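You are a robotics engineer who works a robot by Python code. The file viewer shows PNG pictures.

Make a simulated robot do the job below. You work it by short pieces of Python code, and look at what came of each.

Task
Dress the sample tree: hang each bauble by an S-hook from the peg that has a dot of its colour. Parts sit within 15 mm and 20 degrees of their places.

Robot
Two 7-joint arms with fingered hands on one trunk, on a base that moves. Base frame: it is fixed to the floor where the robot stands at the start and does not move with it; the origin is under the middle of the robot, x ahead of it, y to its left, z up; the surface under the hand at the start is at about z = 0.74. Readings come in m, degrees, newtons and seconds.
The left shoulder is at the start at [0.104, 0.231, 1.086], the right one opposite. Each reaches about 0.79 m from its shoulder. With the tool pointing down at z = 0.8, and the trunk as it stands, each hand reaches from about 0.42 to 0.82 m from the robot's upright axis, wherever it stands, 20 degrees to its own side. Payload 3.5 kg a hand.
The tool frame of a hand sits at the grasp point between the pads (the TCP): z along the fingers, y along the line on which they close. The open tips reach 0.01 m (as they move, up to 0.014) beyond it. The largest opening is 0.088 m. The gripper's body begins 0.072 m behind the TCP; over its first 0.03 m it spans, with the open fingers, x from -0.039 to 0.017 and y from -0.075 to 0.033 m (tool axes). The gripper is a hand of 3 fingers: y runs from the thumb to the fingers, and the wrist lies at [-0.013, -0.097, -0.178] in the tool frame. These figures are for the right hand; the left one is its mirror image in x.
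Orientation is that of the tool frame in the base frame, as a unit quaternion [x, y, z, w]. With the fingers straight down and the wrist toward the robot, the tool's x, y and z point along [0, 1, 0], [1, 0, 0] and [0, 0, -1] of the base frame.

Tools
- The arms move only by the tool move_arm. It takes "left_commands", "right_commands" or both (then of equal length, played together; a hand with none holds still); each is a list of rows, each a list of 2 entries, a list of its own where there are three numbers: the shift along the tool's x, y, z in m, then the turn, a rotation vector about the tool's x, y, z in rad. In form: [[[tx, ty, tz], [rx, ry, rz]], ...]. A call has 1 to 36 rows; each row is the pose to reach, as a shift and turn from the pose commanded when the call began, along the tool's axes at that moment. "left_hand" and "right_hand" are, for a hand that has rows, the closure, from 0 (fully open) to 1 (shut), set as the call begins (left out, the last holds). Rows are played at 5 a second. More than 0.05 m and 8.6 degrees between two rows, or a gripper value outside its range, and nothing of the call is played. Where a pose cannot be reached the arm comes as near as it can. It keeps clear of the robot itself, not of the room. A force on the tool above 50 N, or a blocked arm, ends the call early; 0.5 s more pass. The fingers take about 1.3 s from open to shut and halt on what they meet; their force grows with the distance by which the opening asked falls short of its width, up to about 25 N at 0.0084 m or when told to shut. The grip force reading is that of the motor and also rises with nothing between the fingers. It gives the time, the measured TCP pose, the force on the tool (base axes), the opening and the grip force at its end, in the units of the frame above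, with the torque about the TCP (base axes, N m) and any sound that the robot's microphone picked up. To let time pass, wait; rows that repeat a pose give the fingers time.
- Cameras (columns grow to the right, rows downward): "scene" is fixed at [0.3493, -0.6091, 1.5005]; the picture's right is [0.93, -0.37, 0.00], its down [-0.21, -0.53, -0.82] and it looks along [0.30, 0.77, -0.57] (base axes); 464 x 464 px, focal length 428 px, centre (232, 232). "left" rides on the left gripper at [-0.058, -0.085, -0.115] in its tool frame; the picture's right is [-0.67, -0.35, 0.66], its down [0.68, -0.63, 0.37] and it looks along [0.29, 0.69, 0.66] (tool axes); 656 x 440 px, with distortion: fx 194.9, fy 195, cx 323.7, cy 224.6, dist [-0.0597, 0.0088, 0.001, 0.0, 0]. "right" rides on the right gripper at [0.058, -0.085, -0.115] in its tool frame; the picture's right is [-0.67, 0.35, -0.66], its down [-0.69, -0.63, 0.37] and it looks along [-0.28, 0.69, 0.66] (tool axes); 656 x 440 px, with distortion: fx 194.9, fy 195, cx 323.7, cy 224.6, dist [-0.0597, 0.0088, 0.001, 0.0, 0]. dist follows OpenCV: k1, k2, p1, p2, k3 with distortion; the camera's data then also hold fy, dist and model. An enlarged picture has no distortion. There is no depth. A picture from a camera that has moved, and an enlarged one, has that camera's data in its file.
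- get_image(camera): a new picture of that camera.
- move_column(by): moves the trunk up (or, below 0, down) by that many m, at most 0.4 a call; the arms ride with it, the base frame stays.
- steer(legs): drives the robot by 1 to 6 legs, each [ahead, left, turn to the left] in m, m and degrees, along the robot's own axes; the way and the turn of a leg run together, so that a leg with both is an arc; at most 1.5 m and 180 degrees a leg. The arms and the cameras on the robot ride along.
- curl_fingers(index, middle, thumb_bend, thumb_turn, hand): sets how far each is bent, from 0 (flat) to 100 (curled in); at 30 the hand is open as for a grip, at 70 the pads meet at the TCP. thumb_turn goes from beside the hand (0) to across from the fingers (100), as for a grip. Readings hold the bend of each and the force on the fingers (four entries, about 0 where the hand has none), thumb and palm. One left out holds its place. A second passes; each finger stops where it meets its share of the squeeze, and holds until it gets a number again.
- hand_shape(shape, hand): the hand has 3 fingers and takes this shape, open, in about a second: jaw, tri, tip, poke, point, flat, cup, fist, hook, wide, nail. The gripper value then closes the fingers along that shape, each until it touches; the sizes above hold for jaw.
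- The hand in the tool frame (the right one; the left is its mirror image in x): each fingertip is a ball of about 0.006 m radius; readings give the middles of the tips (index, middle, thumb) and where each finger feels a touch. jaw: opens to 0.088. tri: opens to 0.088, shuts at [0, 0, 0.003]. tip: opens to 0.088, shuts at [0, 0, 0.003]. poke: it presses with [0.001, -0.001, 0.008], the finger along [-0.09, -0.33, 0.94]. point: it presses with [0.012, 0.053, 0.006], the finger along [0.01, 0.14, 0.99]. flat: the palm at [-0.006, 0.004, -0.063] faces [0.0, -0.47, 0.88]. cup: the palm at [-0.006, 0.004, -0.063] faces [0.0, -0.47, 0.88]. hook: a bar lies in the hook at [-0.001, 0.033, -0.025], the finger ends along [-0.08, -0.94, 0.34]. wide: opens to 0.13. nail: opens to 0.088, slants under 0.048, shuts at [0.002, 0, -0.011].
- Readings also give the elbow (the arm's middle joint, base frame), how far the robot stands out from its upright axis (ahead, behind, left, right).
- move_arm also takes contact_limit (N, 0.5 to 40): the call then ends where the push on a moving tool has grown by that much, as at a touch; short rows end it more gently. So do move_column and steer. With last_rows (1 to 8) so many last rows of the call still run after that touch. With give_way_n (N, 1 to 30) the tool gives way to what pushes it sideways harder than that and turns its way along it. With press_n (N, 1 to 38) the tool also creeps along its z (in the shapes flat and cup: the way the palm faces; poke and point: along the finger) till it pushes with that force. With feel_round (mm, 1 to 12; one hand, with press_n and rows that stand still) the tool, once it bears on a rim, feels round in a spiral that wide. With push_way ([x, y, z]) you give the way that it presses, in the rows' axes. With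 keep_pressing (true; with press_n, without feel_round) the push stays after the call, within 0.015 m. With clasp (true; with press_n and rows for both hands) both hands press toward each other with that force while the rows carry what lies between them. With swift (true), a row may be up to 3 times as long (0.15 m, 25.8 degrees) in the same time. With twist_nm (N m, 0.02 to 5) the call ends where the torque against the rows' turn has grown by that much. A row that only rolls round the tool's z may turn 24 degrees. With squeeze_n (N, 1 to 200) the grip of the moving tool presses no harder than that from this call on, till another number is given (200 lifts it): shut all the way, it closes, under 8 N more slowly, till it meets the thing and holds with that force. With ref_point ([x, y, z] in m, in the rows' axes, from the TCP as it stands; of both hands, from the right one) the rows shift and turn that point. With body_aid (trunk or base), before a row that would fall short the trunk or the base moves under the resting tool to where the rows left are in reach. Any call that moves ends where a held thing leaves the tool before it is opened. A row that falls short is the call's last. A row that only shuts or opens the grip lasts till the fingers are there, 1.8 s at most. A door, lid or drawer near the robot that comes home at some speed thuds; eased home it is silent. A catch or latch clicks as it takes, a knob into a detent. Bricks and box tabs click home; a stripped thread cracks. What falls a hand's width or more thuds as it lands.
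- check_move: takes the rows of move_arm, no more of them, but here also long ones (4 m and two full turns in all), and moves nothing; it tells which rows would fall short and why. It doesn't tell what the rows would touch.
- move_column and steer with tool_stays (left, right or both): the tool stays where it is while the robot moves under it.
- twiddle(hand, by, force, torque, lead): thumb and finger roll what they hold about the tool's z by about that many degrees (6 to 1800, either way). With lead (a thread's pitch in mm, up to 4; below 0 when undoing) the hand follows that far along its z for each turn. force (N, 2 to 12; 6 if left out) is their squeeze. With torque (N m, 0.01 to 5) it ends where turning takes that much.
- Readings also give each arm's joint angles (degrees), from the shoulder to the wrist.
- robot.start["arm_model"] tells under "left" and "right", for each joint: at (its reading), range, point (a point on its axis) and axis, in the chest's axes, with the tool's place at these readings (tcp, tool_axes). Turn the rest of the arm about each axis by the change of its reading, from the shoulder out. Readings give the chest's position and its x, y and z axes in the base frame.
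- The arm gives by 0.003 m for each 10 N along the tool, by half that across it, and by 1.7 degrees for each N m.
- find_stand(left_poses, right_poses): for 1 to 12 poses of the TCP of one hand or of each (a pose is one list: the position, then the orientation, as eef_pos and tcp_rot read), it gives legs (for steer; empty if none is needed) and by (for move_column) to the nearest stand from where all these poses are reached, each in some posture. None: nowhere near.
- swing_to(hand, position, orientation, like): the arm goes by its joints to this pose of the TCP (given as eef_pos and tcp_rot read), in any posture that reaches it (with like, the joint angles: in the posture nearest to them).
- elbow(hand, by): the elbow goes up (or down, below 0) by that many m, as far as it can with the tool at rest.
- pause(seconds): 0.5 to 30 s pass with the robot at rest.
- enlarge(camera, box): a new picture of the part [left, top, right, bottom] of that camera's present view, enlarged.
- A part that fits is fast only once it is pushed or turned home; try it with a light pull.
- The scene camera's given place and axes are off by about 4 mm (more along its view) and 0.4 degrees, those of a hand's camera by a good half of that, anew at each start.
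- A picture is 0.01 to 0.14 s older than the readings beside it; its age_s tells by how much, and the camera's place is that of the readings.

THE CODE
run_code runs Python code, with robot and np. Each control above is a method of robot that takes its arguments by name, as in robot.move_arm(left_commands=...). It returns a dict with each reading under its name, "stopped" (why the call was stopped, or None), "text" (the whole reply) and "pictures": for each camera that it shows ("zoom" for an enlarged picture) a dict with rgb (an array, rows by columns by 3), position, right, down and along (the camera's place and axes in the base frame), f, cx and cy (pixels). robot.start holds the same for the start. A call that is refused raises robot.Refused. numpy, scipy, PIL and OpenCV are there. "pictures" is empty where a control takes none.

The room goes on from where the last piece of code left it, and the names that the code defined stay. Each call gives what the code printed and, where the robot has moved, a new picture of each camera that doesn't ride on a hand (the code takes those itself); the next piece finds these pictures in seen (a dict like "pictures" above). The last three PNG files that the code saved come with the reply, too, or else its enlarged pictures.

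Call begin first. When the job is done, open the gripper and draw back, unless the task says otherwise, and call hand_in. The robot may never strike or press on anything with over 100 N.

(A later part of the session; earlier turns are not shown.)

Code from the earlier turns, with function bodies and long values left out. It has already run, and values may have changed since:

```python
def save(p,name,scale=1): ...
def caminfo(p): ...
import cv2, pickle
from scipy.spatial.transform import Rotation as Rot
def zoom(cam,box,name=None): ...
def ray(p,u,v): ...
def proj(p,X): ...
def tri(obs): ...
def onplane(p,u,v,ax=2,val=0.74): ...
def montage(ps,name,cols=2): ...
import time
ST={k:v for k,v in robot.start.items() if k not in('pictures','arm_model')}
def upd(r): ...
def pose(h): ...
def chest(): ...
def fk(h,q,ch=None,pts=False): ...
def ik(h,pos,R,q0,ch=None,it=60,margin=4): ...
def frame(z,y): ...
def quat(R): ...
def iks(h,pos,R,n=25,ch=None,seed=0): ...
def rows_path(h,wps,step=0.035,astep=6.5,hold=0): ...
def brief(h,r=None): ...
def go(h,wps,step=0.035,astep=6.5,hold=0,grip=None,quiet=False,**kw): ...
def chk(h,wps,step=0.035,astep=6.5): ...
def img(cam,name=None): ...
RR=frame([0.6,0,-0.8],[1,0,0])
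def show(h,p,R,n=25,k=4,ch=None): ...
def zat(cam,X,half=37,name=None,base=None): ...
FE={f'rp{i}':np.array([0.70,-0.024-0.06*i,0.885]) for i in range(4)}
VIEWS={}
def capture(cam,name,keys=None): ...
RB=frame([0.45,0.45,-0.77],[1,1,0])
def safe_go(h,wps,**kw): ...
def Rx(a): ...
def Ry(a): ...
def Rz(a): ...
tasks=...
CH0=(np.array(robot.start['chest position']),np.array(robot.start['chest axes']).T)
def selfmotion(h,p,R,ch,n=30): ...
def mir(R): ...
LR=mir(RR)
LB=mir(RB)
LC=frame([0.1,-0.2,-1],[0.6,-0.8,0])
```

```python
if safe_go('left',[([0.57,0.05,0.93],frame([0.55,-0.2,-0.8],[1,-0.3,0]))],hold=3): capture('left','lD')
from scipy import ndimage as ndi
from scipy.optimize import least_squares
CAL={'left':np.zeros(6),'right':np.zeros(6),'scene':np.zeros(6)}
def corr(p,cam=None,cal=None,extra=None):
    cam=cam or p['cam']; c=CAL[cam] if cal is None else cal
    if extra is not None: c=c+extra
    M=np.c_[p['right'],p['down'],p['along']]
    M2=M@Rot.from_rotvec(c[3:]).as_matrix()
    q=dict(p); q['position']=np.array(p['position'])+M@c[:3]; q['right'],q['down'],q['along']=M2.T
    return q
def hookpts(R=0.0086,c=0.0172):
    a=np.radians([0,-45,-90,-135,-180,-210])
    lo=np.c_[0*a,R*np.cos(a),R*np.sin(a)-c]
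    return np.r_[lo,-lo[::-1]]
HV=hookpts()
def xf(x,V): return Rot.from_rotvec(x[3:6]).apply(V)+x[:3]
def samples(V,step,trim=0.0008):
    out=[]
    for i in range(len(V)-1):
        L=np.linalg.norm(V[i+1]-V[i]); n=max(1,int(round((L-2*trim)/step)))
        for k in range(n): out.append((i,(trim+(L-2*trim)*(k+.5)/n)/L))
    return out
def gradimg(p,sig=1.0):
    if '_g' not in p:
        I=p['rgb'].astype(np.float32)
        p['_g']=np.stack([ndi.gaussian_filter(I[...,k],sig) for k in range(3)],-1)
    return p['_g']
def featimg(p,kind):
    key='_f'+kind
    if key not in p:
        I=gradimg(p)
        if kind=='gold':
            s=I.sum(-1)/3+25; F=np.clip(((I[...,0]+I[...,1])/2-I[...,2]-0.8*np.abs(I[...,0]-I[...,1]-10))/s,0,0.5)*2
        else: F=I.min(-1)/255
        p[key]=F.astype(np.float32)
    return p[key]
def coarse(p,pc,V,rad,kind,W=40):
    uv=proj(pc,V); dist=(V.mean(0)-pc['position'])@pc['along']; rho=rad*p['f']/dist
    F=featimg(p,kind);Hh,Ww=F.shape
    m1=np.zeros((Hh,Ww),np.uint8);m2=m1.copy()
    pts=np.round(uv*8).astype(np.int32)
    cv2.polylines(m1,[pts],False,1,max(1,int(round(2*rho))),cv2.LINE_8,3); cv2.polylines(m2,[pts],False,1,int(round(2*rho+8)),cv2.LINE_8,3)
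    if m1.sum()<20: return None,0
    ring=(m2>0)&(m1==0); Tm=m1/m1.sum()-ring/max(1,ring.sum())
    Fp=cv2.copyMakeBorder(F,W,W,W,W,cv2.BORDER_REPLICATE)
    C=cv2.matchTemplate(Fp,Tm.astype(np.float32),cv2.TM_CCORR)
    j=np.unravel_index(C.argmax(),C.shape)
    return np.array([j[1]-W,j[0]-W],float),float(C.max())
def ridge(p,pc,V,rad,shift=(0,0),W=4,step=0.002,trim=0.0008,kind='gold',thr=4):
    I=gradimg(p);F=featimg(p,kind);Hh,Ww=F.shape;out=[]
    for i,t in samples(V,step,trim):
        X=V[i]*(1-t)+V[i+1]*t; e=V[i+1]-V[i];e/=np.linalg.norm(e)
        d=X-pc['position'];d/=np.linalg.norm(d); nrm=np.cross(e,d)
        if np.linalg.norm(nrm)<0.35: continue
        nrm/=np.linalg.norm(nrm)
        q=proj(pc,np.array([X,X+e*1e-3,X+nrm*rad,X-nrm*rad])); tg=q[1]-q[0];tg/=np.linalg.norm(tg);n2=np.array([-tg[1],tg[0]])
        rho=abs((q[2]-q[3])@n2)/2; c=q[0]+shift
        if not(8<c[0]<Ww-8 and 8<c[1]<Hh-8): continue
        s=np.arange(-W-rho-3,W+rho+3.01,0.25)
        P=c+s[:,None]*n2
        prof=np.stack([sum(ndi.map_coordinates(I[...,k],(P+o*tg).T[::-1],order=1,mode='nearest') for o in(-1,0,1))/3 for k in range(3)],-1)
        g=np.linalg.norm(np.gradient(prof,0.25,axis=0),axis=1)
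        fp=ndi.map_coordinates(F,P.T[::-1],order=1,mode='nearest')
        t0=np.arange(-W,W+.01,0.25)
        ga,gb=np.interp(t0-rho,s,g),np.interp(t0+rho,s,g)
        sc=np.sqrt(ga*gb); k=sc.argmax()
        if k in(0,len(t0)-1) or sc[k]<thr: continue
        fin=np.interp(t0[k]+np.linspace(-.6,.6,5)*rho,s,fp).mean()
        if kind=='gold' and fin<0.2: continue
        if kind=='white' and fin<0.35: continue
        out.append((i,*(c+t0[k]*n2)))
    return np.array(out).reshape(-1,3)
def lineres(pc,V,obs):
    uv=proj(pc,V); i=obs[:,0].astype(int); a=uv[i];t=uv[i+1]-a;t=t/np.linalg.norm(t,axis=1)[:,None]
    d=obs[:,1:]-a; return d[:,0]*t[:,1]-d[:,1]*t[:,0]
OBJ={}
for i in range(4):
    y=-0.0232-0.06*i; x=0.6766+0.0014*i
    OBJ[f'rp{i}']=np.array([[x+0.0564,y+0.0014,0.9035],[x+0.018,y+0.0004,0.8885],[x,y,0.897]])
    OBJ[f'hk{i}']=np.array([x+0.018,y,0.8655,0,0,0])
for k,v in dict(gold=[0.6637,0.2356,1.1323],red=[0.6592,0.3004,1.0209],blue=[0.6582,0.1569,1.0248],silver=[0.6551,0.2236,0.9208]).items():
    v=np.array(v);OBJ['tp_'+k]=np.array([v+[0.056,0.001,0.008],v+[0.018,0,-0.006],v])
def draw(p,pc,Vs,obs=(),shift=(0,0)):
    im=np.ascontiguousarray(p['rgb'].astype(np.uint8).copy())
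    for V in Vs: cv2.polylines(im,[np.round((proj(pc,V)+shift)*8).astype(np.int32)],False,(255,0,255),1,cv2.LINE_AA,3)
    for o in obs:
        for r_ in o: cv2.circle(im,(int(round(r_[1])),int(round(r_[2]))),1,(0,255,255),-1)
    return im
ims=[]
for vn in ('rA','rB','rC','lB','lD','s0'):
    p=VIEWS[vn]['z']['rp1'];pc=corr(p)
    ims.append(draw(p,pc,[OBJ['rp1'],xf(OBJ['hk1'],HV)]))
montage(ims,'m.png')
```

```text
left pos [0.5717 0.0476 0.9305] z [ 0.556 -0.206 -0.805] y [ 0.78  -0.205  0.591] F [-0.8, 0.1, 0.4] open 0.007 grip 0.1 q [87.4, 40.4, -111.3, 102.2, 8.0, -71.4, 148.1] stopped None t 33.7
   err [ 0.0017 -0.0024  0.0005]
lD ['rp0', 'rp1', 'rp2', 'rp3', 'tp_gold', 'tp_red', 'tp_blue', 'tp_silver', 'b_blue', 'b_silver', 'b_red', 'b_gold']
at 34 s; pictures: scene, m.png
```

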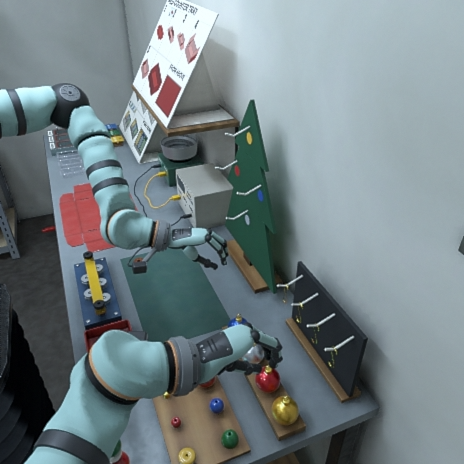

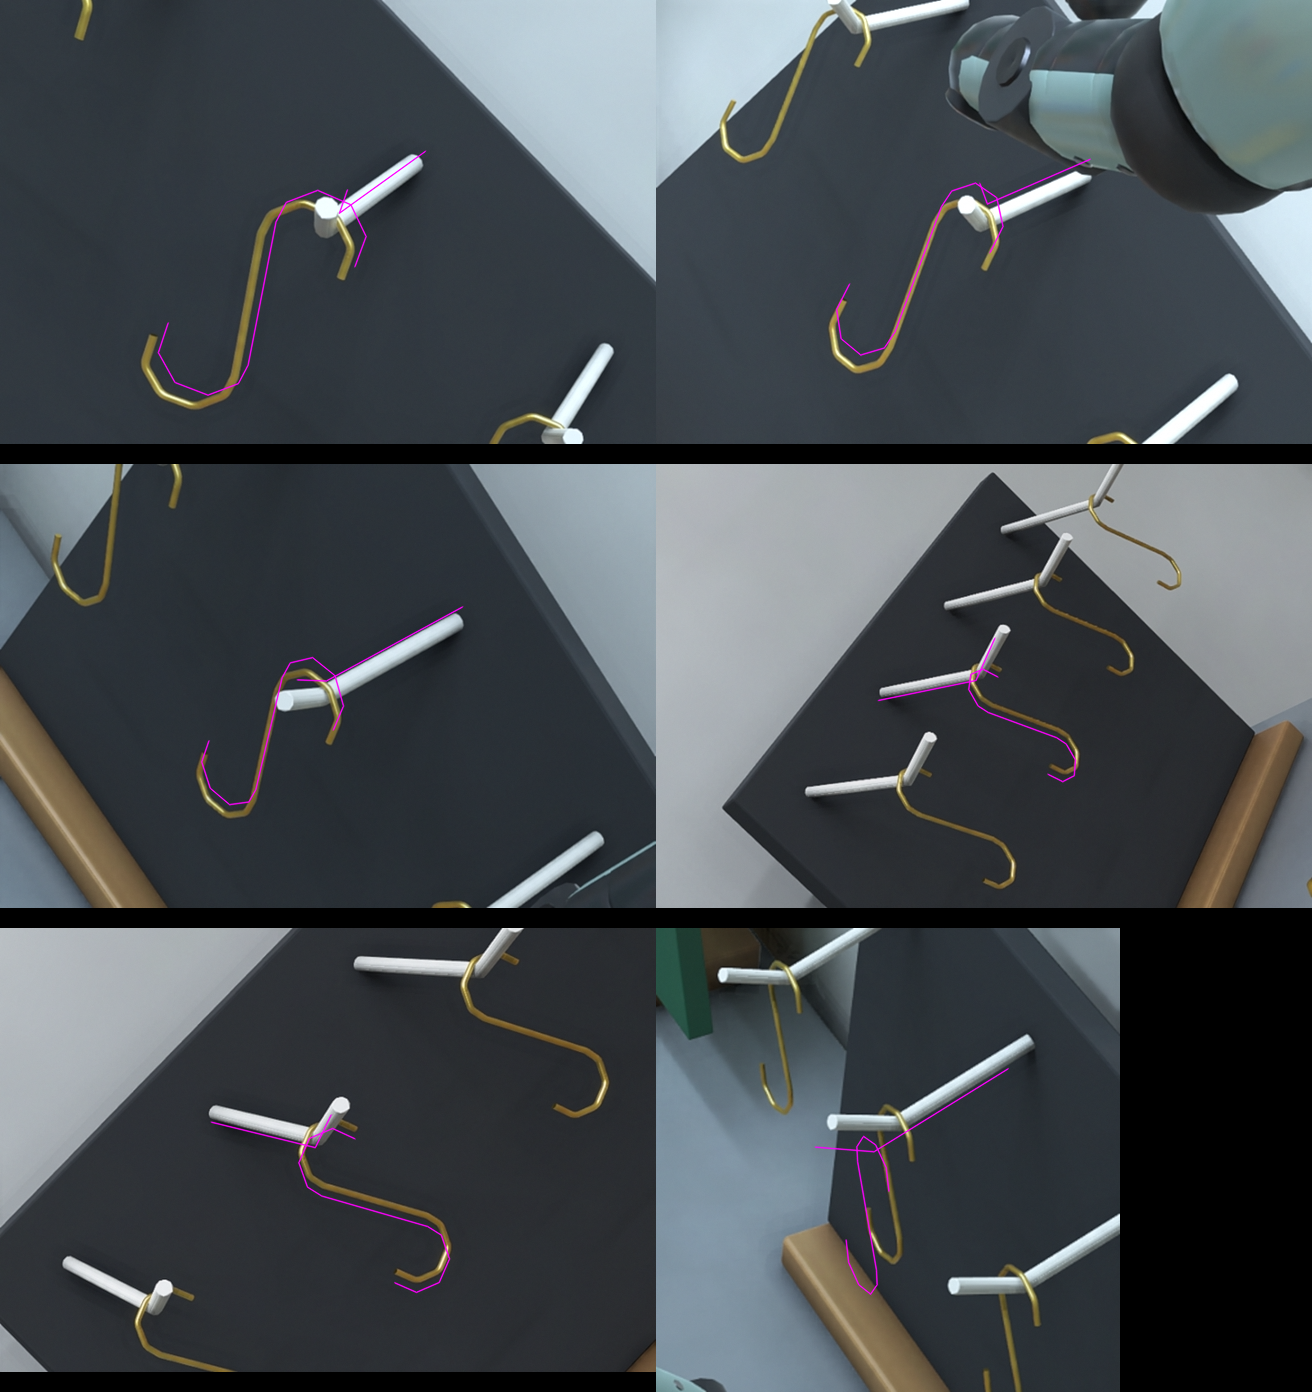

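```python
for i in range(4):
    V=OBJ[f'rp{i}']; V[1,2]=0.8885;V[0,2]=V[1,2]+0.0125;V[2,2]=V[1,2]+0.0075;V[2,0]=V[1,0]-0.019
for k in ('gold','red','blue','silver'): OBJ['dot_'+k]=OBJ['tp_'+k][0]+[0,0,-0.022]
SH=np.array([0.0086,0.0172])
def finddot(p,pc,X,col):
    I=gradimg(p); R,G,B=I[...,0],I[...,1],I[...,2]
    F={'gold':(R+G)/2-B,'red':R-G,'blue':B-G,'silver':np.minimum(R,B)}[col]
    uv=proj(pc,X); dist=(X-pc['position'])@pc['along']; rho=0.011*p['f']/dist
    Hh,Ww=F.shape
    if not(rho<uv[0]<Ww-rho and rho<uv[1]<Hh-rho): return None
    yy,xx=np.mgrid[:Hh,:Ww]; rr=np.hypot(xx-uv[0],yy-uv[1])
    hi=np.percentile(F[rr<rho*0.8],60 if col=='silver' else 80); lo=np.percentile(F[(rr<2.5*rho)],20)
    if hi-lo<35: return None
    m=F>(hi+lo)/2
    if col=='silver': m&=F<hi+22
    m=ndi.binary_opening(m,iterations=2); lab,n=ndi.label(m)
    if n==0: return None
    cnt=np.bincount(lab[rr<rho],minlength=n+1);cnt[0]=0
    mm=(lab==cnt.argmax())
    cs=cv2.findContours(mm.astype(np.uint8),cv2.RETR_EXTERNAL,cv2.CHAIN_APPROX_NONE)[0]
    c=max(cs,key=len)
    if len(c)<30: return None
    el=cv2.fitEllipse(c); ar=np.pi*el[1][0]*el[1][1]/4; hull=cv2.contourArea(cv2.convexHull(c))
    if abs(cv2.contourArea(c)/ar-1)>0.015 or abs(hull/ar-1)>0.035: return None
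    return np.array(el[0])
def gather(first,EX=None):
    O=[]
    for vn,V in VIEWS.items():
        for k,p in V['z'].items():
            pc=corr(p,extra=None if EX is None else EX[vn]); items=[]
            if k.startswith('rp'): items=[('hk'+k[2],xf(OBJ['hk'+k[2]],hookpts(*SH)),0.0008,'gold'),(k,OBJ[k],0.002,'white')]
            if k.startswith('tp'):
                if not first: items=[(k,OBJ[k],0.002,'white')]
                d=finddot(p,pc,OBJ['dot_'+k[3:]],k[3:])
                if d is not None: O.append((vn,k,'dot_'+k[3:],d))
            sh=np.zeros(2)
            for nm,W_,rad,kind in items:
                if first and kind=='gold':
                    sh,s=coarse(p,pc,W_,rad,kind,45)
                    if s<0.22: break
                if first and kind=='white': continue
                o=ridge(p,pc,W_,rad,sh,W=4 if kind=='gold' else WW,step=0.0025 if kind=='gold' else 0.003,trim=0.001 if kind=='gold' else 0.004,kind=kind)
                if len(o)>=4: O.append((vn,k,nm,o))
    return O
def BA(O,EX0=None,sp=0.0005,sr=np.radians(0.1)):
    vns=list(VIEWS); keys=sorted(set(o[2] for o in O))
    blocks=[('cal',c,CAL[c]) for c in CAL]+[('ex',v,np.zeros(6) if EX0 is None else EX0[v]) for v in vns]+[('obj',k,OBJ[k].ravel()) for k in keys]+[('sh','',SH)]
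    off={};n=0
    for a,b,c in blocks: off[a,b]=slice(n,n+len(c));n+=len(c)
    x0=np.concatenate([b[2] for b in blocks])
    def one(x,o):
        vn,k,nm,ob=o; p=VIEWS[vn]['z'][k]; cam=p['cam']
        pc=corr(p,cal=x[off['cal',cam]],extra=x[off['ex',vn]]); v=x[off['obj',nm]]
        if nm.startswith('dot'): return (proj(pc,v)-ob)*2
        W_=xf(v,hookpts(*x[off['sh','']])) if nm.startswith('hk') else v.reshape(3,3)
        return lineres(pc,W_,ob)*0.6
    sig=np.zeros(n);mu=x0.copy()
    for c in CAL: sig[off['cal',c]]=[.004]*3+[.007]*3; mu[off['cal',c]]=0
    for v in vns: sig[off['ex',v]]=[sp]*3+[sr]*3 if VIEWS[v]['cam']!='scene' else 1e-6; mu[off['ex',v]]=0
    for k in keys: sig[off['obj',k]]=[.02]*3+[.3]*3 if k.startswith('hk') else 0.005
    sig[off['sh','']]=0.002
    x=x0.copy()
    for it in range(7):
        Hs=np.diag(1/sig**2);g=(x-mu)/sig**2;rs=[]
        for o in O:
            idx=np.r_[off['cal',VIEWS[o[0]]['cam']],off['ex',o[0]],off['obj',o[2]],off['sh','']]
            r=one(x,o);J=np.zeros((len(r),len(idx)))
            for j,ii in enumerate(idx):
                x2=x.copy();x2[ii]+=1e-6;J[:,j]=(one(x2,o)-r)/1e-6
            w=1/(1+(r/(max(0.8,20*0.35**it)))**2)
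            Hs[np.ix_(idx,idx)]+=J.T@(J*w[:,None]);g[idx]+=J.T@(w*r);rs.append(r)
        x-=np.linalg.solve(Hs,g)
    sd=np.sqrt(np.diag(np.linalg.inv(Hs)))
    for c in CAL: CAL[c]=x[off['cal',c]]; print(c,(CAL[c][:3]*1e3).round(2),np.degrees(CAL[c][3:]).round(2),'sd',(sd[off['cal',c]][:3]*1e3).round(2))
    for k in keys: OBJ[k]=x[off['obj',k]].reshape(OBJ[k].shape)
    SH[:]=x[off['sh','']];print('shape',SH*1e3,'med res',np.median(np.abs(np.concatenate(rs))))
    EX={v:x[off['ex',v]] for v in vns}
    for v in vns: print(v,(EX[v][:3]*1e3).round(2),np.degrees(EX[v][3:]).round(2),[(o[2],round(float(np.median(np.abs(r))),1)) for o,r in zip(O,rs) if o[0]==v])
    return EX
WW=8
t0=time.time();O=gather(True);EX=BA(O);print(time.time()-t0)
```

```text
left [-0.73  4.23 -1.05] [0.06 0.05 0.11] sd [0.9  1.15 0.88]
right [ 0.22 -2.52  1.79] [-0.02 -0.05  0.12] sd [0.8  0.74 0.61]
scene [-3.37  3.2   1.59] [-0.4  -0.16 -0.08] sd [1.92 2.27 1.78]
shape [ 8.5244 17.0502] med res 0.08419149483433017
rA [0.13 0.39 0.62] [-0.06  0.06 -0.01] [('hk0', 0.1), ('hk1', 0.1), ('hk2', 0.1), ('hk3', 0.1)]
rB [ 0.25  0.02 -0.22] [-0.01  0.01 -0.  ] [('hk0', 0.1), ('hk1', 0.1), ('hk2', 0.1), ('hk3', 0.1), ('dot_gold', 0.8), ('dot_red', 0.3), ('dot_blue', 0.0)]
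rC [-0.   -0.08 -0.39] [ 0.02 -0.03 -0.02] [('hk0', 0.1), ('hk1', 0.1), ('hk2', 0.1)]
rD [-0.11 -0.02  0.04] [-0.04 -0.    0.03] [('hk0', 0.1), ('hk1', 0.1), ('dot_gold', 0.1), ('dot_red', 0.2), ('dot_blue', 0.6)]
rE [-0.26 -0.34 -0.02] [ 0.09 -0.04  0.01] [('hk0', 0.1), ('hk1', 0.1), ('hk2', 0.1), ('hk3', 0.1)]
s0 [-0.  0.  0.] [-0. -0. -0.] [('hk0', 0.1), ('hk1', 0.2), ('hk2', 0.1), ('hk3', 0.1), ('dot_gold', 0.1), ('dot_red', 0.0), ('dot_blue', 0.3)]
lA [-0.52 -0.38 -0.1 ] [ 0.08 -0.05 -0.07] [('hk0', 0.1), ('dot_gold', 0.1), ('dot_blue', 1.4)]
lB [0.02 0.07 0.1 ] [-0.04 -0.04  0.01] [('hk0', 0.1), ('hk1', 0.1), ('hk2', 0.1), ('hk3', 0.1)]
lC [ 0.26  0.44 -0.31] [-0.02  0.09  0.01] [('hk1', 0.2), ('hk2', 0.1), ('hk3', 0.2)]
lD [ 0.23 -0.07  0.3 ] [-0.02  0.    0.05] [('hk0', 0.1), ('hk1', 0.1), ('hk2', 0.1), ('hk3', 0.1), ('dot_silver', 0.0)]
6.5446906089782715
at 34 s; pictures: none, as the robot has not moved
```

```python
for k in ('gold','red','blue','silver'):
    d=OBJ['dot_'+k]; print(k,d)
    root=d+[0,0,0.022]; OBJ['tp_'+k]=np.array([root,root+[-0.038,0,-0.0125],root+[-0.057,0,-0.005]])
for i in range(4):
    b=OBJ[f'hk{i}'][:3]+[0,0,0.0225]; OBJ[f'rp{i}']=np.array([b+[0.038,0.001,0.0125],b,b+[-0.019,0,0.0075]])
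for WW in (10,6,3):
    O=gather(False,EX);EX=BA(O,EX) if WW==3 else (lambda: (__import__('contextlib').redirect_stdout(None).__enter__ and BA(O,EX)))()
for k in OBJ: print(k,(OBJ[k]*1).round(4).tolist())
ims=[]
for vn,k in (('lA','tp_gold'),('lA','tp_red'),('rD','tp_blue'),('rD','tp_silver'),('s0','tp_red'),('lA','tp_silver')):
    p=VIEWS[vn]['z'][k];pc=corr(p,extra=EX[vn])
    ims.append(draw(p,pc,[OBJ[k]],[o[3] for o in O if o[0]==vn and o[2]==k]))
montage(ims,'m.png')
```

```text
gold [0.7124 0.2282 1.1144]
red [0.7112 0.2966 1.001 ]
blue [0.7141 0.1602 1.0012]
silver [0.7076 0.2256 0.8959]
left [ 0.2   4.91 -0.46] [0.05 0.11 0.05] sd [0.71 0.84 0.59]
right [-0.74 -1.85  2.02] [-0.01 -0.07  0.08] sd [0.67 0.61 0.53]
scene [-3.47  3.59  3.42] [-0.45 -0.18 -0.11] sd [1.65 1.64 1.55]
shape [ 8.5087 17.0201] med res 0.07797523903681958
rA [0.23 0.48 0.43] [-0.06  0.07 -0.03] [('hk0', 0.1), ('rp0', 0.1), ('hk1', 0.0), ('rp1', 0.1), ('hk2', 0.0), ('rp2', 0.1), ('hk3', 0.0)]
rB [ 0.32  0.09 -0.39] [-0.02 -0.02 -0.  ] [('hk0', 0.0), ('rp0', 0.1), ('hk1', 0.1), ('rp1', 0.0), ('hk2', 0.1), ('rp2', 0.0), ('hk3', 0.1), ('rp3', 0.1), ('dot_gold', 0.9), ('tp_gold', 0.3), ('dot_red', 0.2), ('tp_red', 0.1), ('dot_blue', 0.2), ('tp_blue', 0.1), ('dot_silver', 0.3), ('tp_silver', 0.0)]
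rC [-0.   -0.23 -0.06] [ 0.02 -0.01 -0.  ] [('hk0', 0.2), ('rp0', 0.1), ('hk1', 0.1), ('rp1', 0.0), ('hk2', 0.1), ('rp2', 0.0)]
rD [-0.28  0.    0.09] [-0.05 -0.    0.04] [('hk0', 0.1), ('rp0', 0.0), ('hk1', 0.1), ('rp1', 0.0), ('dot_gold', 0.4), ('tp_gold', 0.1), ('dot_red', 0.2), ('tp_red', 0.2), ('dot_blue', 1.1), ('dot_silver', 0.4), ('tp_silver', 0.1)]
rE [-0.28 -0.37 -0.04] [ 0.1  -0.04  0.  ] [('hk0', 0.0), ('rp0', 0.1), ('hk1', 0.1), ('rp1', 0.1), ('hk2', 0.1), ('rp2', 0.0), ('hk3', 0.1), ('rp3', 0.1)]
s0 [-0.  0.  0.] [-0. -0. -0.] [('hk0', 0.1), ('rp0', 0.1), ('hk1', 0.2), ('rp1', 0.1), ('hk2', 0.2), ('rp2', 0.0), ('hk3', 0.0), ('rp3', 0.1), ('dot_gold', 0.1), ('tp_gold', 0.2), ('dot_red', 0.1), ('tp_red', 0.1), ('dot_blue', 0.2), ('tp_blue', 0.1), ('dot_silver', 0.1), ('tp_silver', 0.1)]
lA [-0.45 -0.35 -0.21] [ 0.1  -0.02 -0.01] [('hk0', 0.1), ('rp0', 0.1), ('dot_gold', 0.1), ('tp_gold', 0.4), ('tp_red', 0.1), ('dot_blue', 0.5), ('tp_silver', 0.1)]
lB [ 0.09 -0.04  0.14] [-0.06 -0.05  0.  ] [('hk0', 0.1), ('rp0', 0.1), ('hk1', 0.1), ('rp1', 0.1), ('hk2', 0.1), ('rp2', 0.0), ('hk3', 0.2), ('rp3', 0.1), ('tp_gold', 0.1)]
lC [ 0.23  0.36 -0.33] [0.01 0.05 0.  ] [('hk1', 0.1), ('rp1', 0.1), ('hk2', 0.1), ('rp2', 0.1), ('hk3', 0.1), ('rp3', 0.1)]
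lD [0.14 0.11 0.39] [-0.04  0.03  0.  ] [('hk0', 0.1), ('rp0', 0.1), ('hk1', 0.1), ('rp1', 0.0), ('hk2', 0.1), ('rp2', 0.1), ('hk3', 0.1), ('rp3', 0.1), ('dot_silver', 0.2), ('tp_silver', 0.1)]
left [ 0.26  4.86 -0.55] [0.05 0.1  0.06] sd [0.7  0.8  0.59]
right [-0.67 -1.81  1.98] [-0.02 -0.08  0.09] sd [0.67 0.6  0.53]
scene [-3.36  3.57  3.29] [-0.46 -0.19 -0.1 ] sd [1.62 1.6  1.54]
shape [ 8.5091 17.0218] med res 0.055652033231269014
rA [0.24 0.49 0.43] [-0.06  0.07 -0.03] [('hk0', 0.1), ('rp0', 0.1), ('hk1', 0.0), ('rp1', 0.0), ('hk2', 0.0), ('rp2', 0.2), ('hk3', 0.0)]
rB [ 0.33  0.07 -0.42] [-0.01 -0.02  0.01] [('hk0', 0.0), ('rp0', 0.0), ('hk1', 0.1), ('rp1', 0.0), ('hk2', 0.1), ('rp2', 0.0), ('hk3', 0.0), ('rp3', 0.0), ('dot_gold', 0.7), ('tp_gold', 0.1), ('dot_red', 0.1), ('tp_red', 0.1), ('dot_blue', 0.3), ('tp_blue', 0.1), ('dot_silver', 0.3), ('tp_silver', 0.0)]
rC [-0.01 -0.22 -0.06] [ 0.02 -0.01 -0.01] [('hk0', 0.2), ('rp0', 0.0), ('hk1', 0.0), ('rp1', 0.0), ('hk2', 0.0), ('rp2', 0.0)]
rD [-0.3  -0.04  0.12] [-0.05 -0.    0.04] [('hk0', 0.0), ('rp0', 0.0), ('hk1', 0.1), ('rp1', 0.0), ('dot_gold', 0.2), ('tp_gold', 0.1), ('dot_red', 0.2), ('tp_red', 0.1), ('dot_blue', 0.9), ('tp_blue', 0.0), ('dot_silver', 0.5), ('tp_silver', 0.1)]
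rE [-0.27 -0.34 -0.04] [ 0.09 -0.04  0.  ] [('hk0', 0.0), ('rp0', 0.0), ('hk1', 0.1), ('rp1', 0.0), ('hk2', 0.1), ('rp2', 0.0), ('hk3', 0.0), ('rp3', 0.0)]
s0 [-0.  0.  0.] [-0. -0. -0.] [('hk0', 0.1), ('rp0', 0.0), ('hk1', 0.1), ('rp1', 0.1), ('hk2', 0.2), ('rp2', 0.0), ('hk3', 0.1), ('rp3', 0.1), ('dot_gold', 0.1), ('tp_gold', 0.1), ('dot_red', 0.0), ('tp_red', 0.2), ('dot_blue', 0.2), ('tp_blue', 0.0), ('dot_silver', 0.2), ('tp_silver', 0.0)]
lA [-0.4  -0.38 -0.17] [ 0.1  -0.03 -0.02] [('hk0', 0.1), ('rp0', 0.1), ('dot_gold', 0.1), ('tp_gold', 0.6), ('tp_red', 0.0), ('dot_blue', 0.8), ('tp_blue', 0.0), ('tp_silver', 0.1)]
lB [ 0.05 -0.04  0.05] [-0.06 -0.06  0.  ] [('hk0', 0.1), ('rp0', 0.1), ('hk1', 0.1), ('rp1', 0.1), ('hk2', 0.0), ('rp2', 0.0), ('hk3', 0.1), ('rp3', 0.1), ('tp_gold', 0.2), ('tp_silver', 0.1)]
lC [ 0.22  0.35 -0.33] [0.   0.05 0.01] [('hk1', 0.2), ('rp1', 0.1), ('hk2', 0.0), ('rp2', 0.1), ('hk3', 0.0), ('rp3', 0.1)]
lD [0.12 0.15 0.44] [-0.04  0.03  0.  ] [('hk0', 0.0), ('rp0', 0.0), ('hk1', 0.1), ('rp1', 0.0), ('hk2', 0.0), ('rp2', 0.1), ('hk3', 0.0), ('rp3', 0.1), ('dot_silver', 0.3), ('tp_silver', 0.1)]
left [ 0.26  4.83 -0.56] [0.06 0.1  0.06] sd [0.7  0.8  0.59]
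right [-0.64 -1.82  1.93] [-0.01 -0.07  0.09] sd [0.67 0.6  0.53]
scene [-3.53  3.77  3.28] [-0.44 -0.18 -0.12] sd [1.62 1.59 1.54]
shape [ 8.5097 17.0217] med res 0.04594644603661102
rA [0.24 0.49 0.45] [-0.06  0.07 -0.02] [('hk0', 0.1), ('rp0', 0.1), ('hk1', 0.0), ('rp1', 0.1), ('hk2', 0.0), ('rp2', 0.1), ('hk3', 0.0)]
rB [ 0.34  0.06 -0.42] [-0.01 -0.02  0.01] [('hk0', 0.0), ('rp0', 0.0), ('hk1', 0.0), ('rp1', 0.0), ('hk2', 0.0), ('rp2', 0.0), ('hk3', 0.0), ('rp3', 0.0), ('dot_gold', 0.7), ('tp_gold', 0.0), ('dot_red', 0.2), ('tp_red', 0.1), ('dot_blue', 0.3), ('tp_blue', 0.1), ('dot_silver', 0.3), ('tp_silver', 0.1)]
rC [-0.02 -0.2  -0.06] [ 0.02 -0.01 -0.01] [('hk0', 0.2), ('rp0', 0.1), ('hk1', 0.0), ('rp1', 0.0), ('hk2', 0.1), ('rp2', 0.0)]
rD [-0.29 -0.03  0.09] [-0.05 -0.01  0.04] [('hk0', 0.0), ('rp0', 0.0), ('hk1', 0.1), ('rp1', 0.0), ('dot_gold', 0.1), ('tp_gold', 0.0), ('dot_red', 0.2), ('tp_red', 0.1), ('dot_blue', 0.9), ('tp_blue', 0.0), ('dot_silver', 0.5), ('tp_silver', 0.0)]
rE [-0.27 -0.35 -0.03] [ 0.1  -0.04 -0.01] [('hk0', 0.0), ('rp0', 0.0), ('hk1', 0.1), ('rp1', 0.0), ('hk2', 0.1), ('rp2', 0.0), ('hk3', 0.0), ('rp3', 0.0)]
s0 [-0.  0.  0.] [-0. -0. -0.] [('hk0', 0.1), ('rp0', 0.1), ('hk1', 0.2), ('rp1', 0.0), ('hk2', 0.2), ('rp2', 0.0), ('hk3', 0.1), ('rp3', 0.0), ('dot_gold', 0.1), ('tp_gold', 0.1), ('dot_red', 0.0), ('tp_red', 0.2), ('dot_blue', 0.2), ('tp_blue', 0.0), ('dot_silver', 0.2), ('tp_silver', 0.0)]
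lA [-0.39 -0.41 -0.18] [ 0.1  -0.03 -0.01] [('hk0', 0.1), ('rp0', 0.0), ('dot_gold', 0.1), ('tp_gold', 0.3), ('tp_red', 0.0), ('dot_blue', 0.7), ('tp_blue', 0.0), ('tp_silver', 0.1)]
lB [ 0.06 -0.02  0.05] [-0.06 -0.06  0.  ] [('hk0', 0.0), ('rp0', 0.1), ('hk1', 0.1), ('rp1', 0.1), ('hk2', 0.1), ('rp2', 0.0), ('hk3', 0.1), ('rp3', 0.1), ('tp_gold', 0.1), ('tp_silver', 0.0)]
lC [ 0.23  0.36 -0.31] [0.   0.05 0.01] [('hk1', 0.1), ('rp1', 0.1), ('hk2', 0.0), ('rp2', 0.1), ('hk3', 0.0), ('rp3', 0.2)]
lD [0.11 0.15 0.43] [-0.04  0.04  0.  ] [('hk0', 0.0), ('rp0', 0.0), ('hk1', 0.1), ('rp1', 0.0), ('hk2', 0.0), ('rp2', 0.1), ('hk3', 0.0), ('rp3', 0.2), ('dot_silver', 0.3), ('tp_silver', 0.1)]
rp0 [[0.7326, -0.022, 0.9004], [0.6947, -0.0228, 0.8851], [0.6759, -0.0233, 0.8927]]
hk0 [0.6948, -0.0228, 0.8627, -0.0007, -0.0005, 0.0253]
rp1 [[0.7339, -0.0819, 0.9004], [0.696, -0.0828, 0.8852], [0.6771, -0.0832, 0.8927]]
hk1 [0.6961, -0.0829, 0.8628, -0.0017, -0.0011, 0.0234]
rp2 [[0.7352, -0.1419, 0.9006], [0.6973, -0.1429, 0.8853], [0.6785, -0.1428, 0.8928]]
hk2 [0.6975, -0.1429, 0.8629, -0.0012, -0.0008, 0.0218]
rp3 [[0.7365, -0.202, 0.9008], [0.6988, -0.2029, 0.8854], [0.6799, -0.2031, 0.893]]
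hk3 [0.6988, -0.203, 0.8631, -0.0018, 0.0008, 0.0218]
tp_gold [[0.7112, 0.228, 1.1395], [0.6739, 0.227, 1.1245], [0.6557, 0.2268, 1.1319]]
tp_red [[0.7098, 0.2959, 1.0266], [0.6727, 0.2951, 1.0115], [0.6545, 0.2943, 1.0188]]
tp_blue [[0.7127, 0.1597, 1.0268], [0.6756, 0.1588, 1.0118], [0.6574, 0.1586, 1.0191]]
tp_silver [[0.7074, 0.2276, 0.918], [0.674, 0.2269, 0.9047], [0.651, 0.2263, 0.9139]]
dot_gold [0.7117, 0.2277, 1.1129]
dot_red [0.7103, 0.2958, 0.9997]
dot_blue [0.7135, 0.16, 0.9998]
dot_silver [0.7118, 0.2277, 0.8929]
at 34 s; pictures: m.png
```

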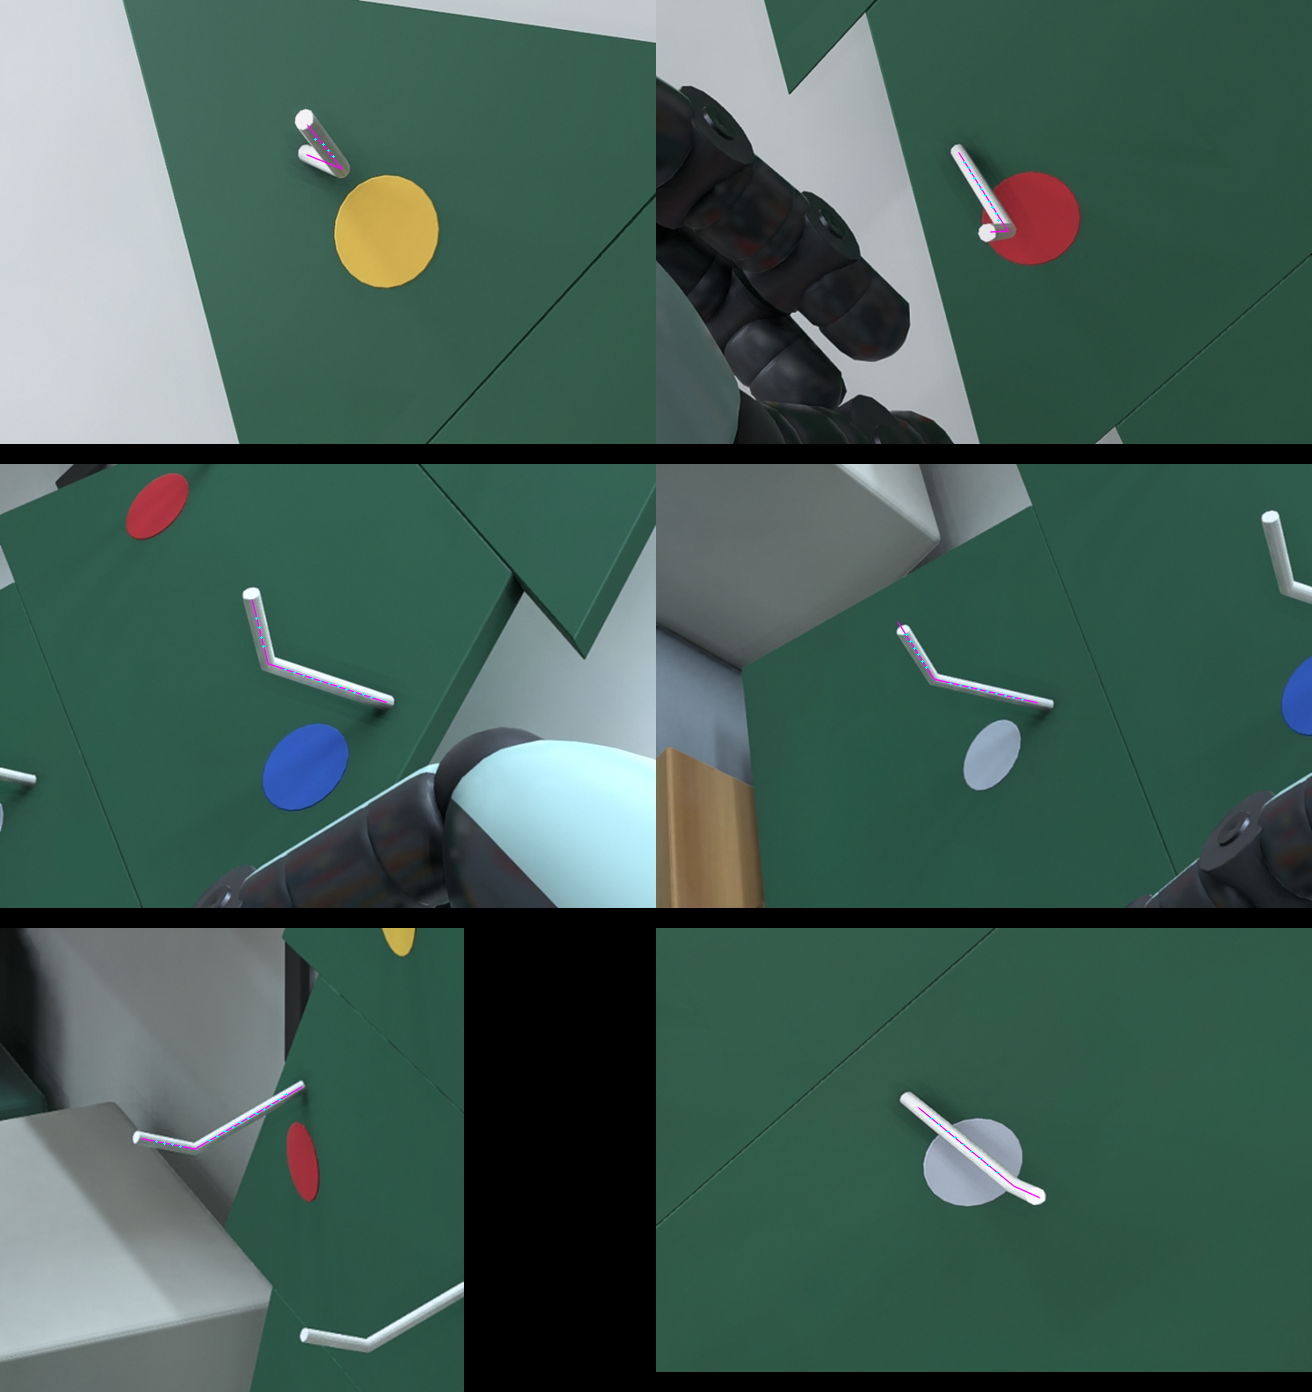

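```python
def crop(p,X,half=0.014,size=328):
    pc=corr(p); u,v=proj(pc,X); d=(np.array(X)-pc['position'])
    # virtual camera looking at X, upright
    a=d/np.linalg.norm(d); r=np.cross(a,[0,0,1.]); r/=np.linalg.norm(r); dn=np.cross(a,r)
    f=size/2/half*np.linalg.norm(d)
    q=dict(position=pc['position'],right=r,down=dn,along=a,f=f,cx=size/2,cy=size/2)
    yy,xx=np.mgrid[:size,:size]
    Pw=pc['position']+a+((xx-size/2)/f)[...,None]*r+((yy-size/2)/f)[...,None]*dn
    uv=proj(pc,Pw.reshape(-1,3)).reshape(size,size,2).astype(np.float32)
    q['rgb']=cv2.remap(p['rgb'].astype(np.uint8),uv[...,0],uv[...,1],cv2.INTER_CUBIC)
    return q
CR={}
ims=[]
for k in ('b_blue','b_silver','b_red','b_gold'):
    for vn in ('rA','lB','lC','lD'):
        X=FE[k].copy();X[2]=0.811;X[0]-=0.002
        q=crop(VIEWS[vn]['z'][k],X);CR[k,vn]=q;ims.append(q)
montage(ims,'m.png',4)
```

```text
at 34 s; pictures: m.png
```

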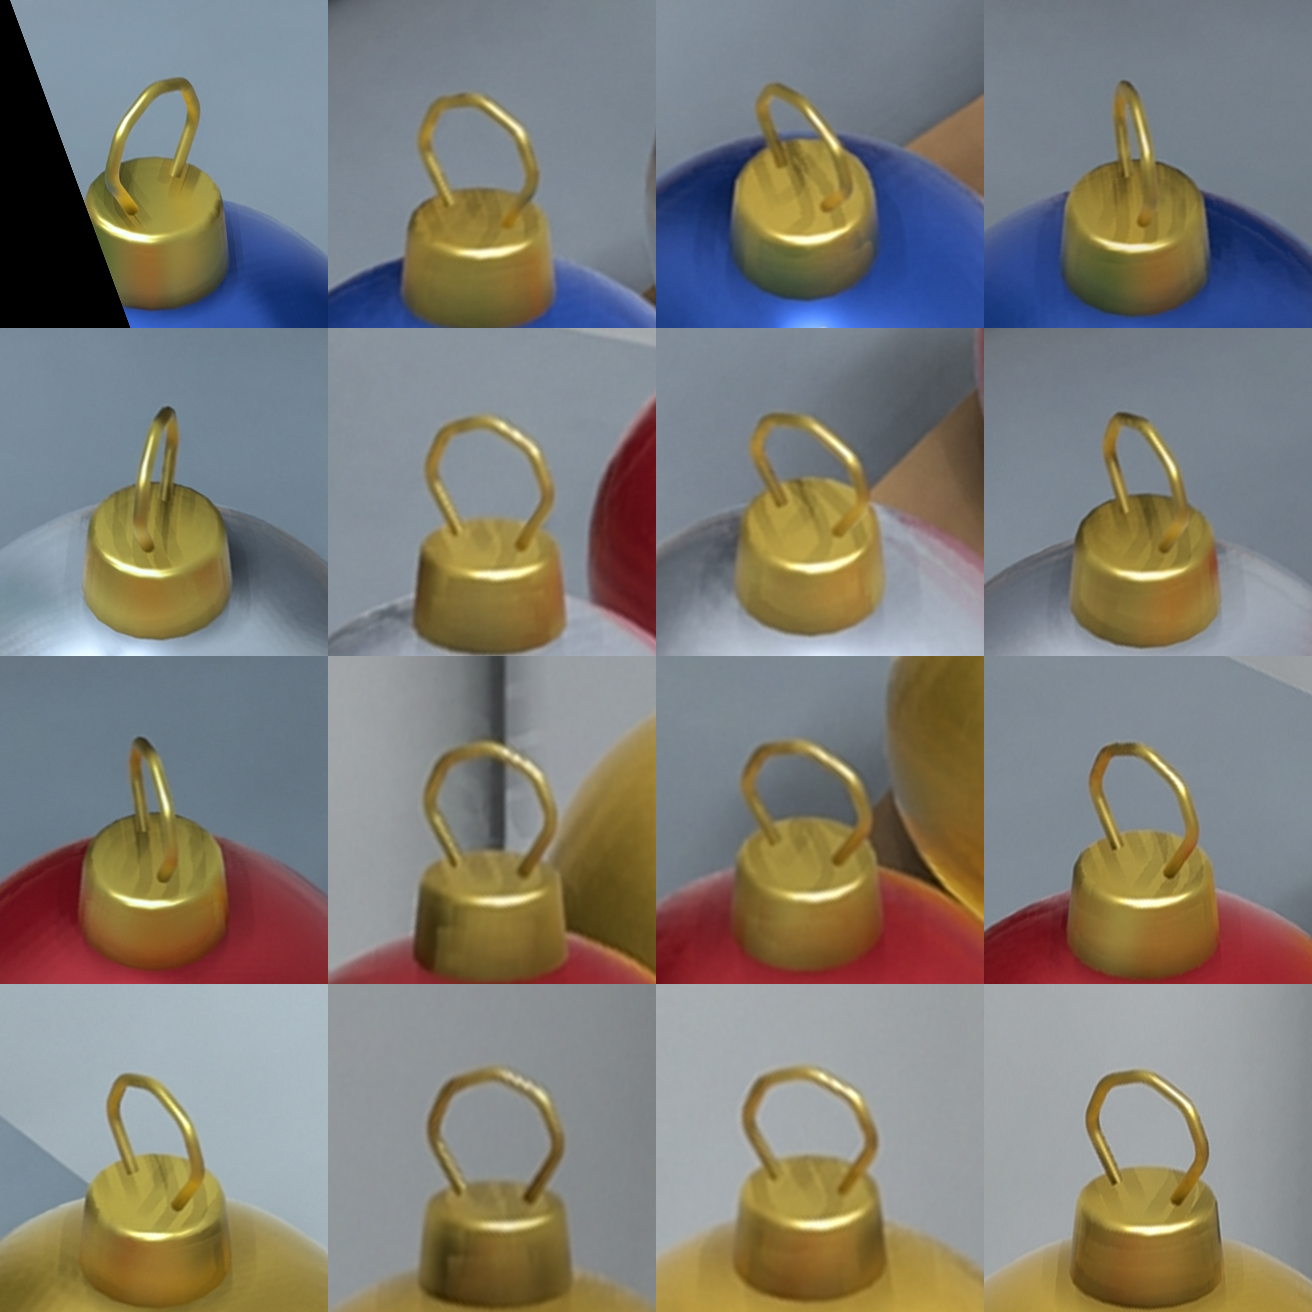

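```python
def ringpts(R=0.0055,a0=-10,lx=0.003,lz=-0.0055):
    a=np.radians(np.linspace(a0,180-a0,5))
    return np.r_[[[lx,0,lz]],np.c_[R*np.cos(a),0*a,R*np.sin(a)],[[-lx,0,lz]]]
RS=np.array([0.0055,-10,0.003,-0.0055])
def fitpose(x,V,obs,prior=(0.01,0.5),x0=None,it=6):
    # obs: list of (pc,ob)
    x=np.array(x,float);x0=x.copy() if x0 is None else x0;sig=np.r_[[prior[0]]*3,[prior[1]]*3]
    f=lambda x:np.concatenate([lineres(pc,xf(x,V),o) for pc,o in obs])
    for k in range(it):
        r=f(x);J=np.stack([(f(x+np.eye(6)[j]*1e-6)-r)/1e-6 for j in range(6)],1)
        w=1/(1+(r/max(1.0,15*0.4**k))**2)*0.4
        Hs=J.T@(J*w[:,None])+np.diag(1/sig**2)
        x-=np.linalg.solve(Hs,J.T@(w*r)+(x-x0)/sig**2)
    return x,np.median(np.abs(f(x))),np.sqrt(np.diag(np.linalg.inv(Hs)))
tops={'b_blue':[(176,82),(470-328,97),(778-656,88),(1126-984,85)],'b_silver':[(166,411-328),(487-328,420-328),(785-656,417-328),(1128-984,416-328)],
'b_red':[(141,741-656),(488-328,746-656),(793-656,745-656),(1130-984,748-656)],'b_gold':[(134,1078-984),(495-328,1070-984),(808-656,1072-984),(1137-984,1075-984)]}
ims=[]
for k in tops:
    X,res=tri([(CR[k,vn],*uv) for vn,uv in zip(('rA','lB','lC','lD'),tops[k])])
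    x=np.r_[X-[0,0,0.0055],0,0,0]
    for W in (6,3):
        obs=[]
        for vn,Vw in VIEWS.items():
            if k not in Vw['z']: continue
            p=Vw['z'][k];pc=corr(p,extra=EX[vn])
            o=ridge(p,pc,xf(x,ringpts(*RS)),0.00055,W=W,step=0.001,trim=0.0006)
            if len(o)>3: obs.append((pc,o))
        x,m,sd=fitpose(x,ringpts(*RS),obs)
    OBJ[k]=x; print(k,x[:3],np.degrees(x[3:]).round(1),m,len(obs))
    for vn in ('rA','lB','lC','lD'): ims.append(draw(CR[k,vn],CR[k,vn],[xf(x,ringpts(*RS))]))
montage(ims[:8],'m.png',4)
pickle.dump((OBJ,CAL,SH,RS),open('cal.pkl','wb'))
```

```text
b_blue [ 0.5971 -0.0019  0.812 ] [ 3.  -2.2 -2.7] 0.5003556595369001 8
b_silver [ 0.5985 -0.0741  0.812 ] [0.4 5.7 1.2] 0.615300704345275 7
b_red [ 0.5994 -0.1447  0.8127] [ 8.2  4.  -0.9] 1.1125180818741964 7
b_gold [ 0.6004 -0.2156  0.8134] [ 3.  -0.2 -1.1] 0.9475366395141398 6
at 34 s; pictures: m.png
```

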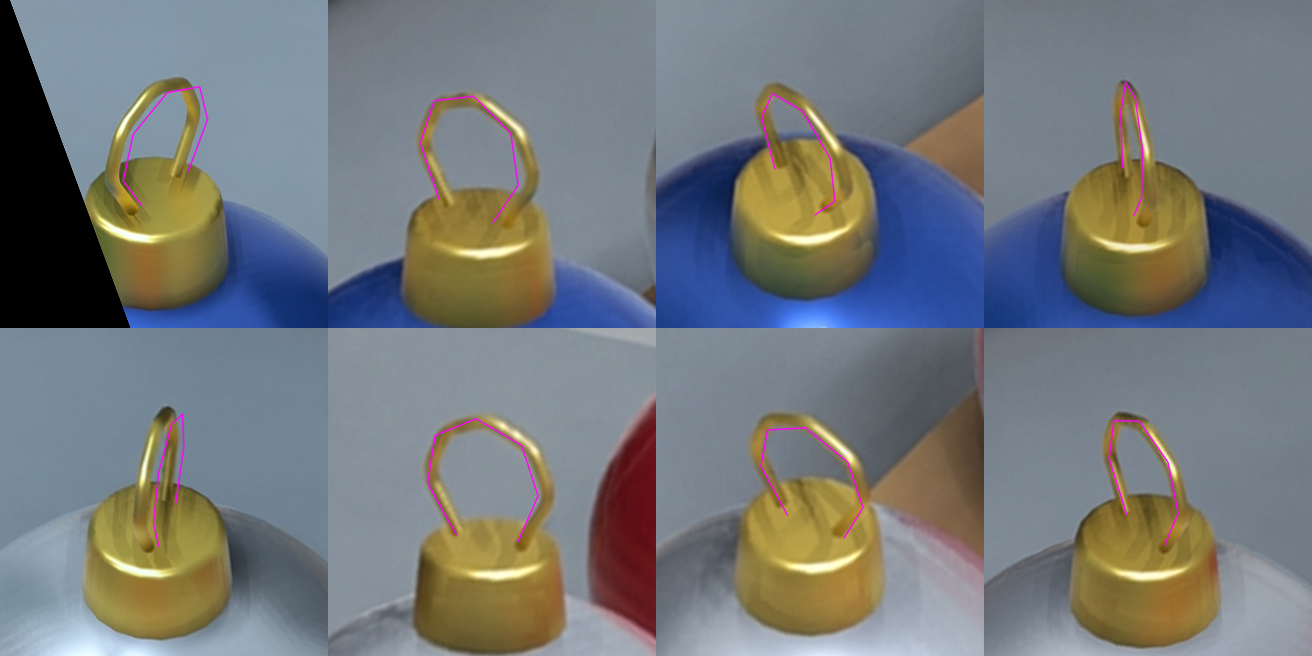

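```python
LDn=frame([0.1,0,-1],[1,0,0])
safe_go('left',[([0.52,0.15,1.05],LR),([0.42,0.36,1.14],LDn)],hold=1)
safe_go('right',[([0.52,-0.28,1.12],RR)],hold=1)
a=zoom('scene',[0,170,130,464]); c=img('left')
montage([a,c],'m.png')
```

```text
left pos [0.4203 0.3606 1.1389] z [ 0.098  0.001 -0.995] y [ 0.995 -0.     0.098] F [0.0, -0.5, -0.1] open 0.007 grip 0.1 q [123.9, 113.8, -110.1, 130.5, 95.7, -66.1, 64.5] stopped None t 37.0
   err [ 0.0003  0.0006 -0.0011]
right pos [ 0.5221 -0.2836  1.1193] z [ 0.6   -0.001 -0.8  ] y [0.8 0.  0.6] F [0.0, -0.1, -1.0] open 0.0075 grip 0.0 q [34.1, 75.6, -22.5, 131.3, 41.2, -73.7, 88.1] stopped None t 38.9
   err [ 0.0021 -0.0036 -0.0007]
at 39 s; pictures: scene, m.png
```

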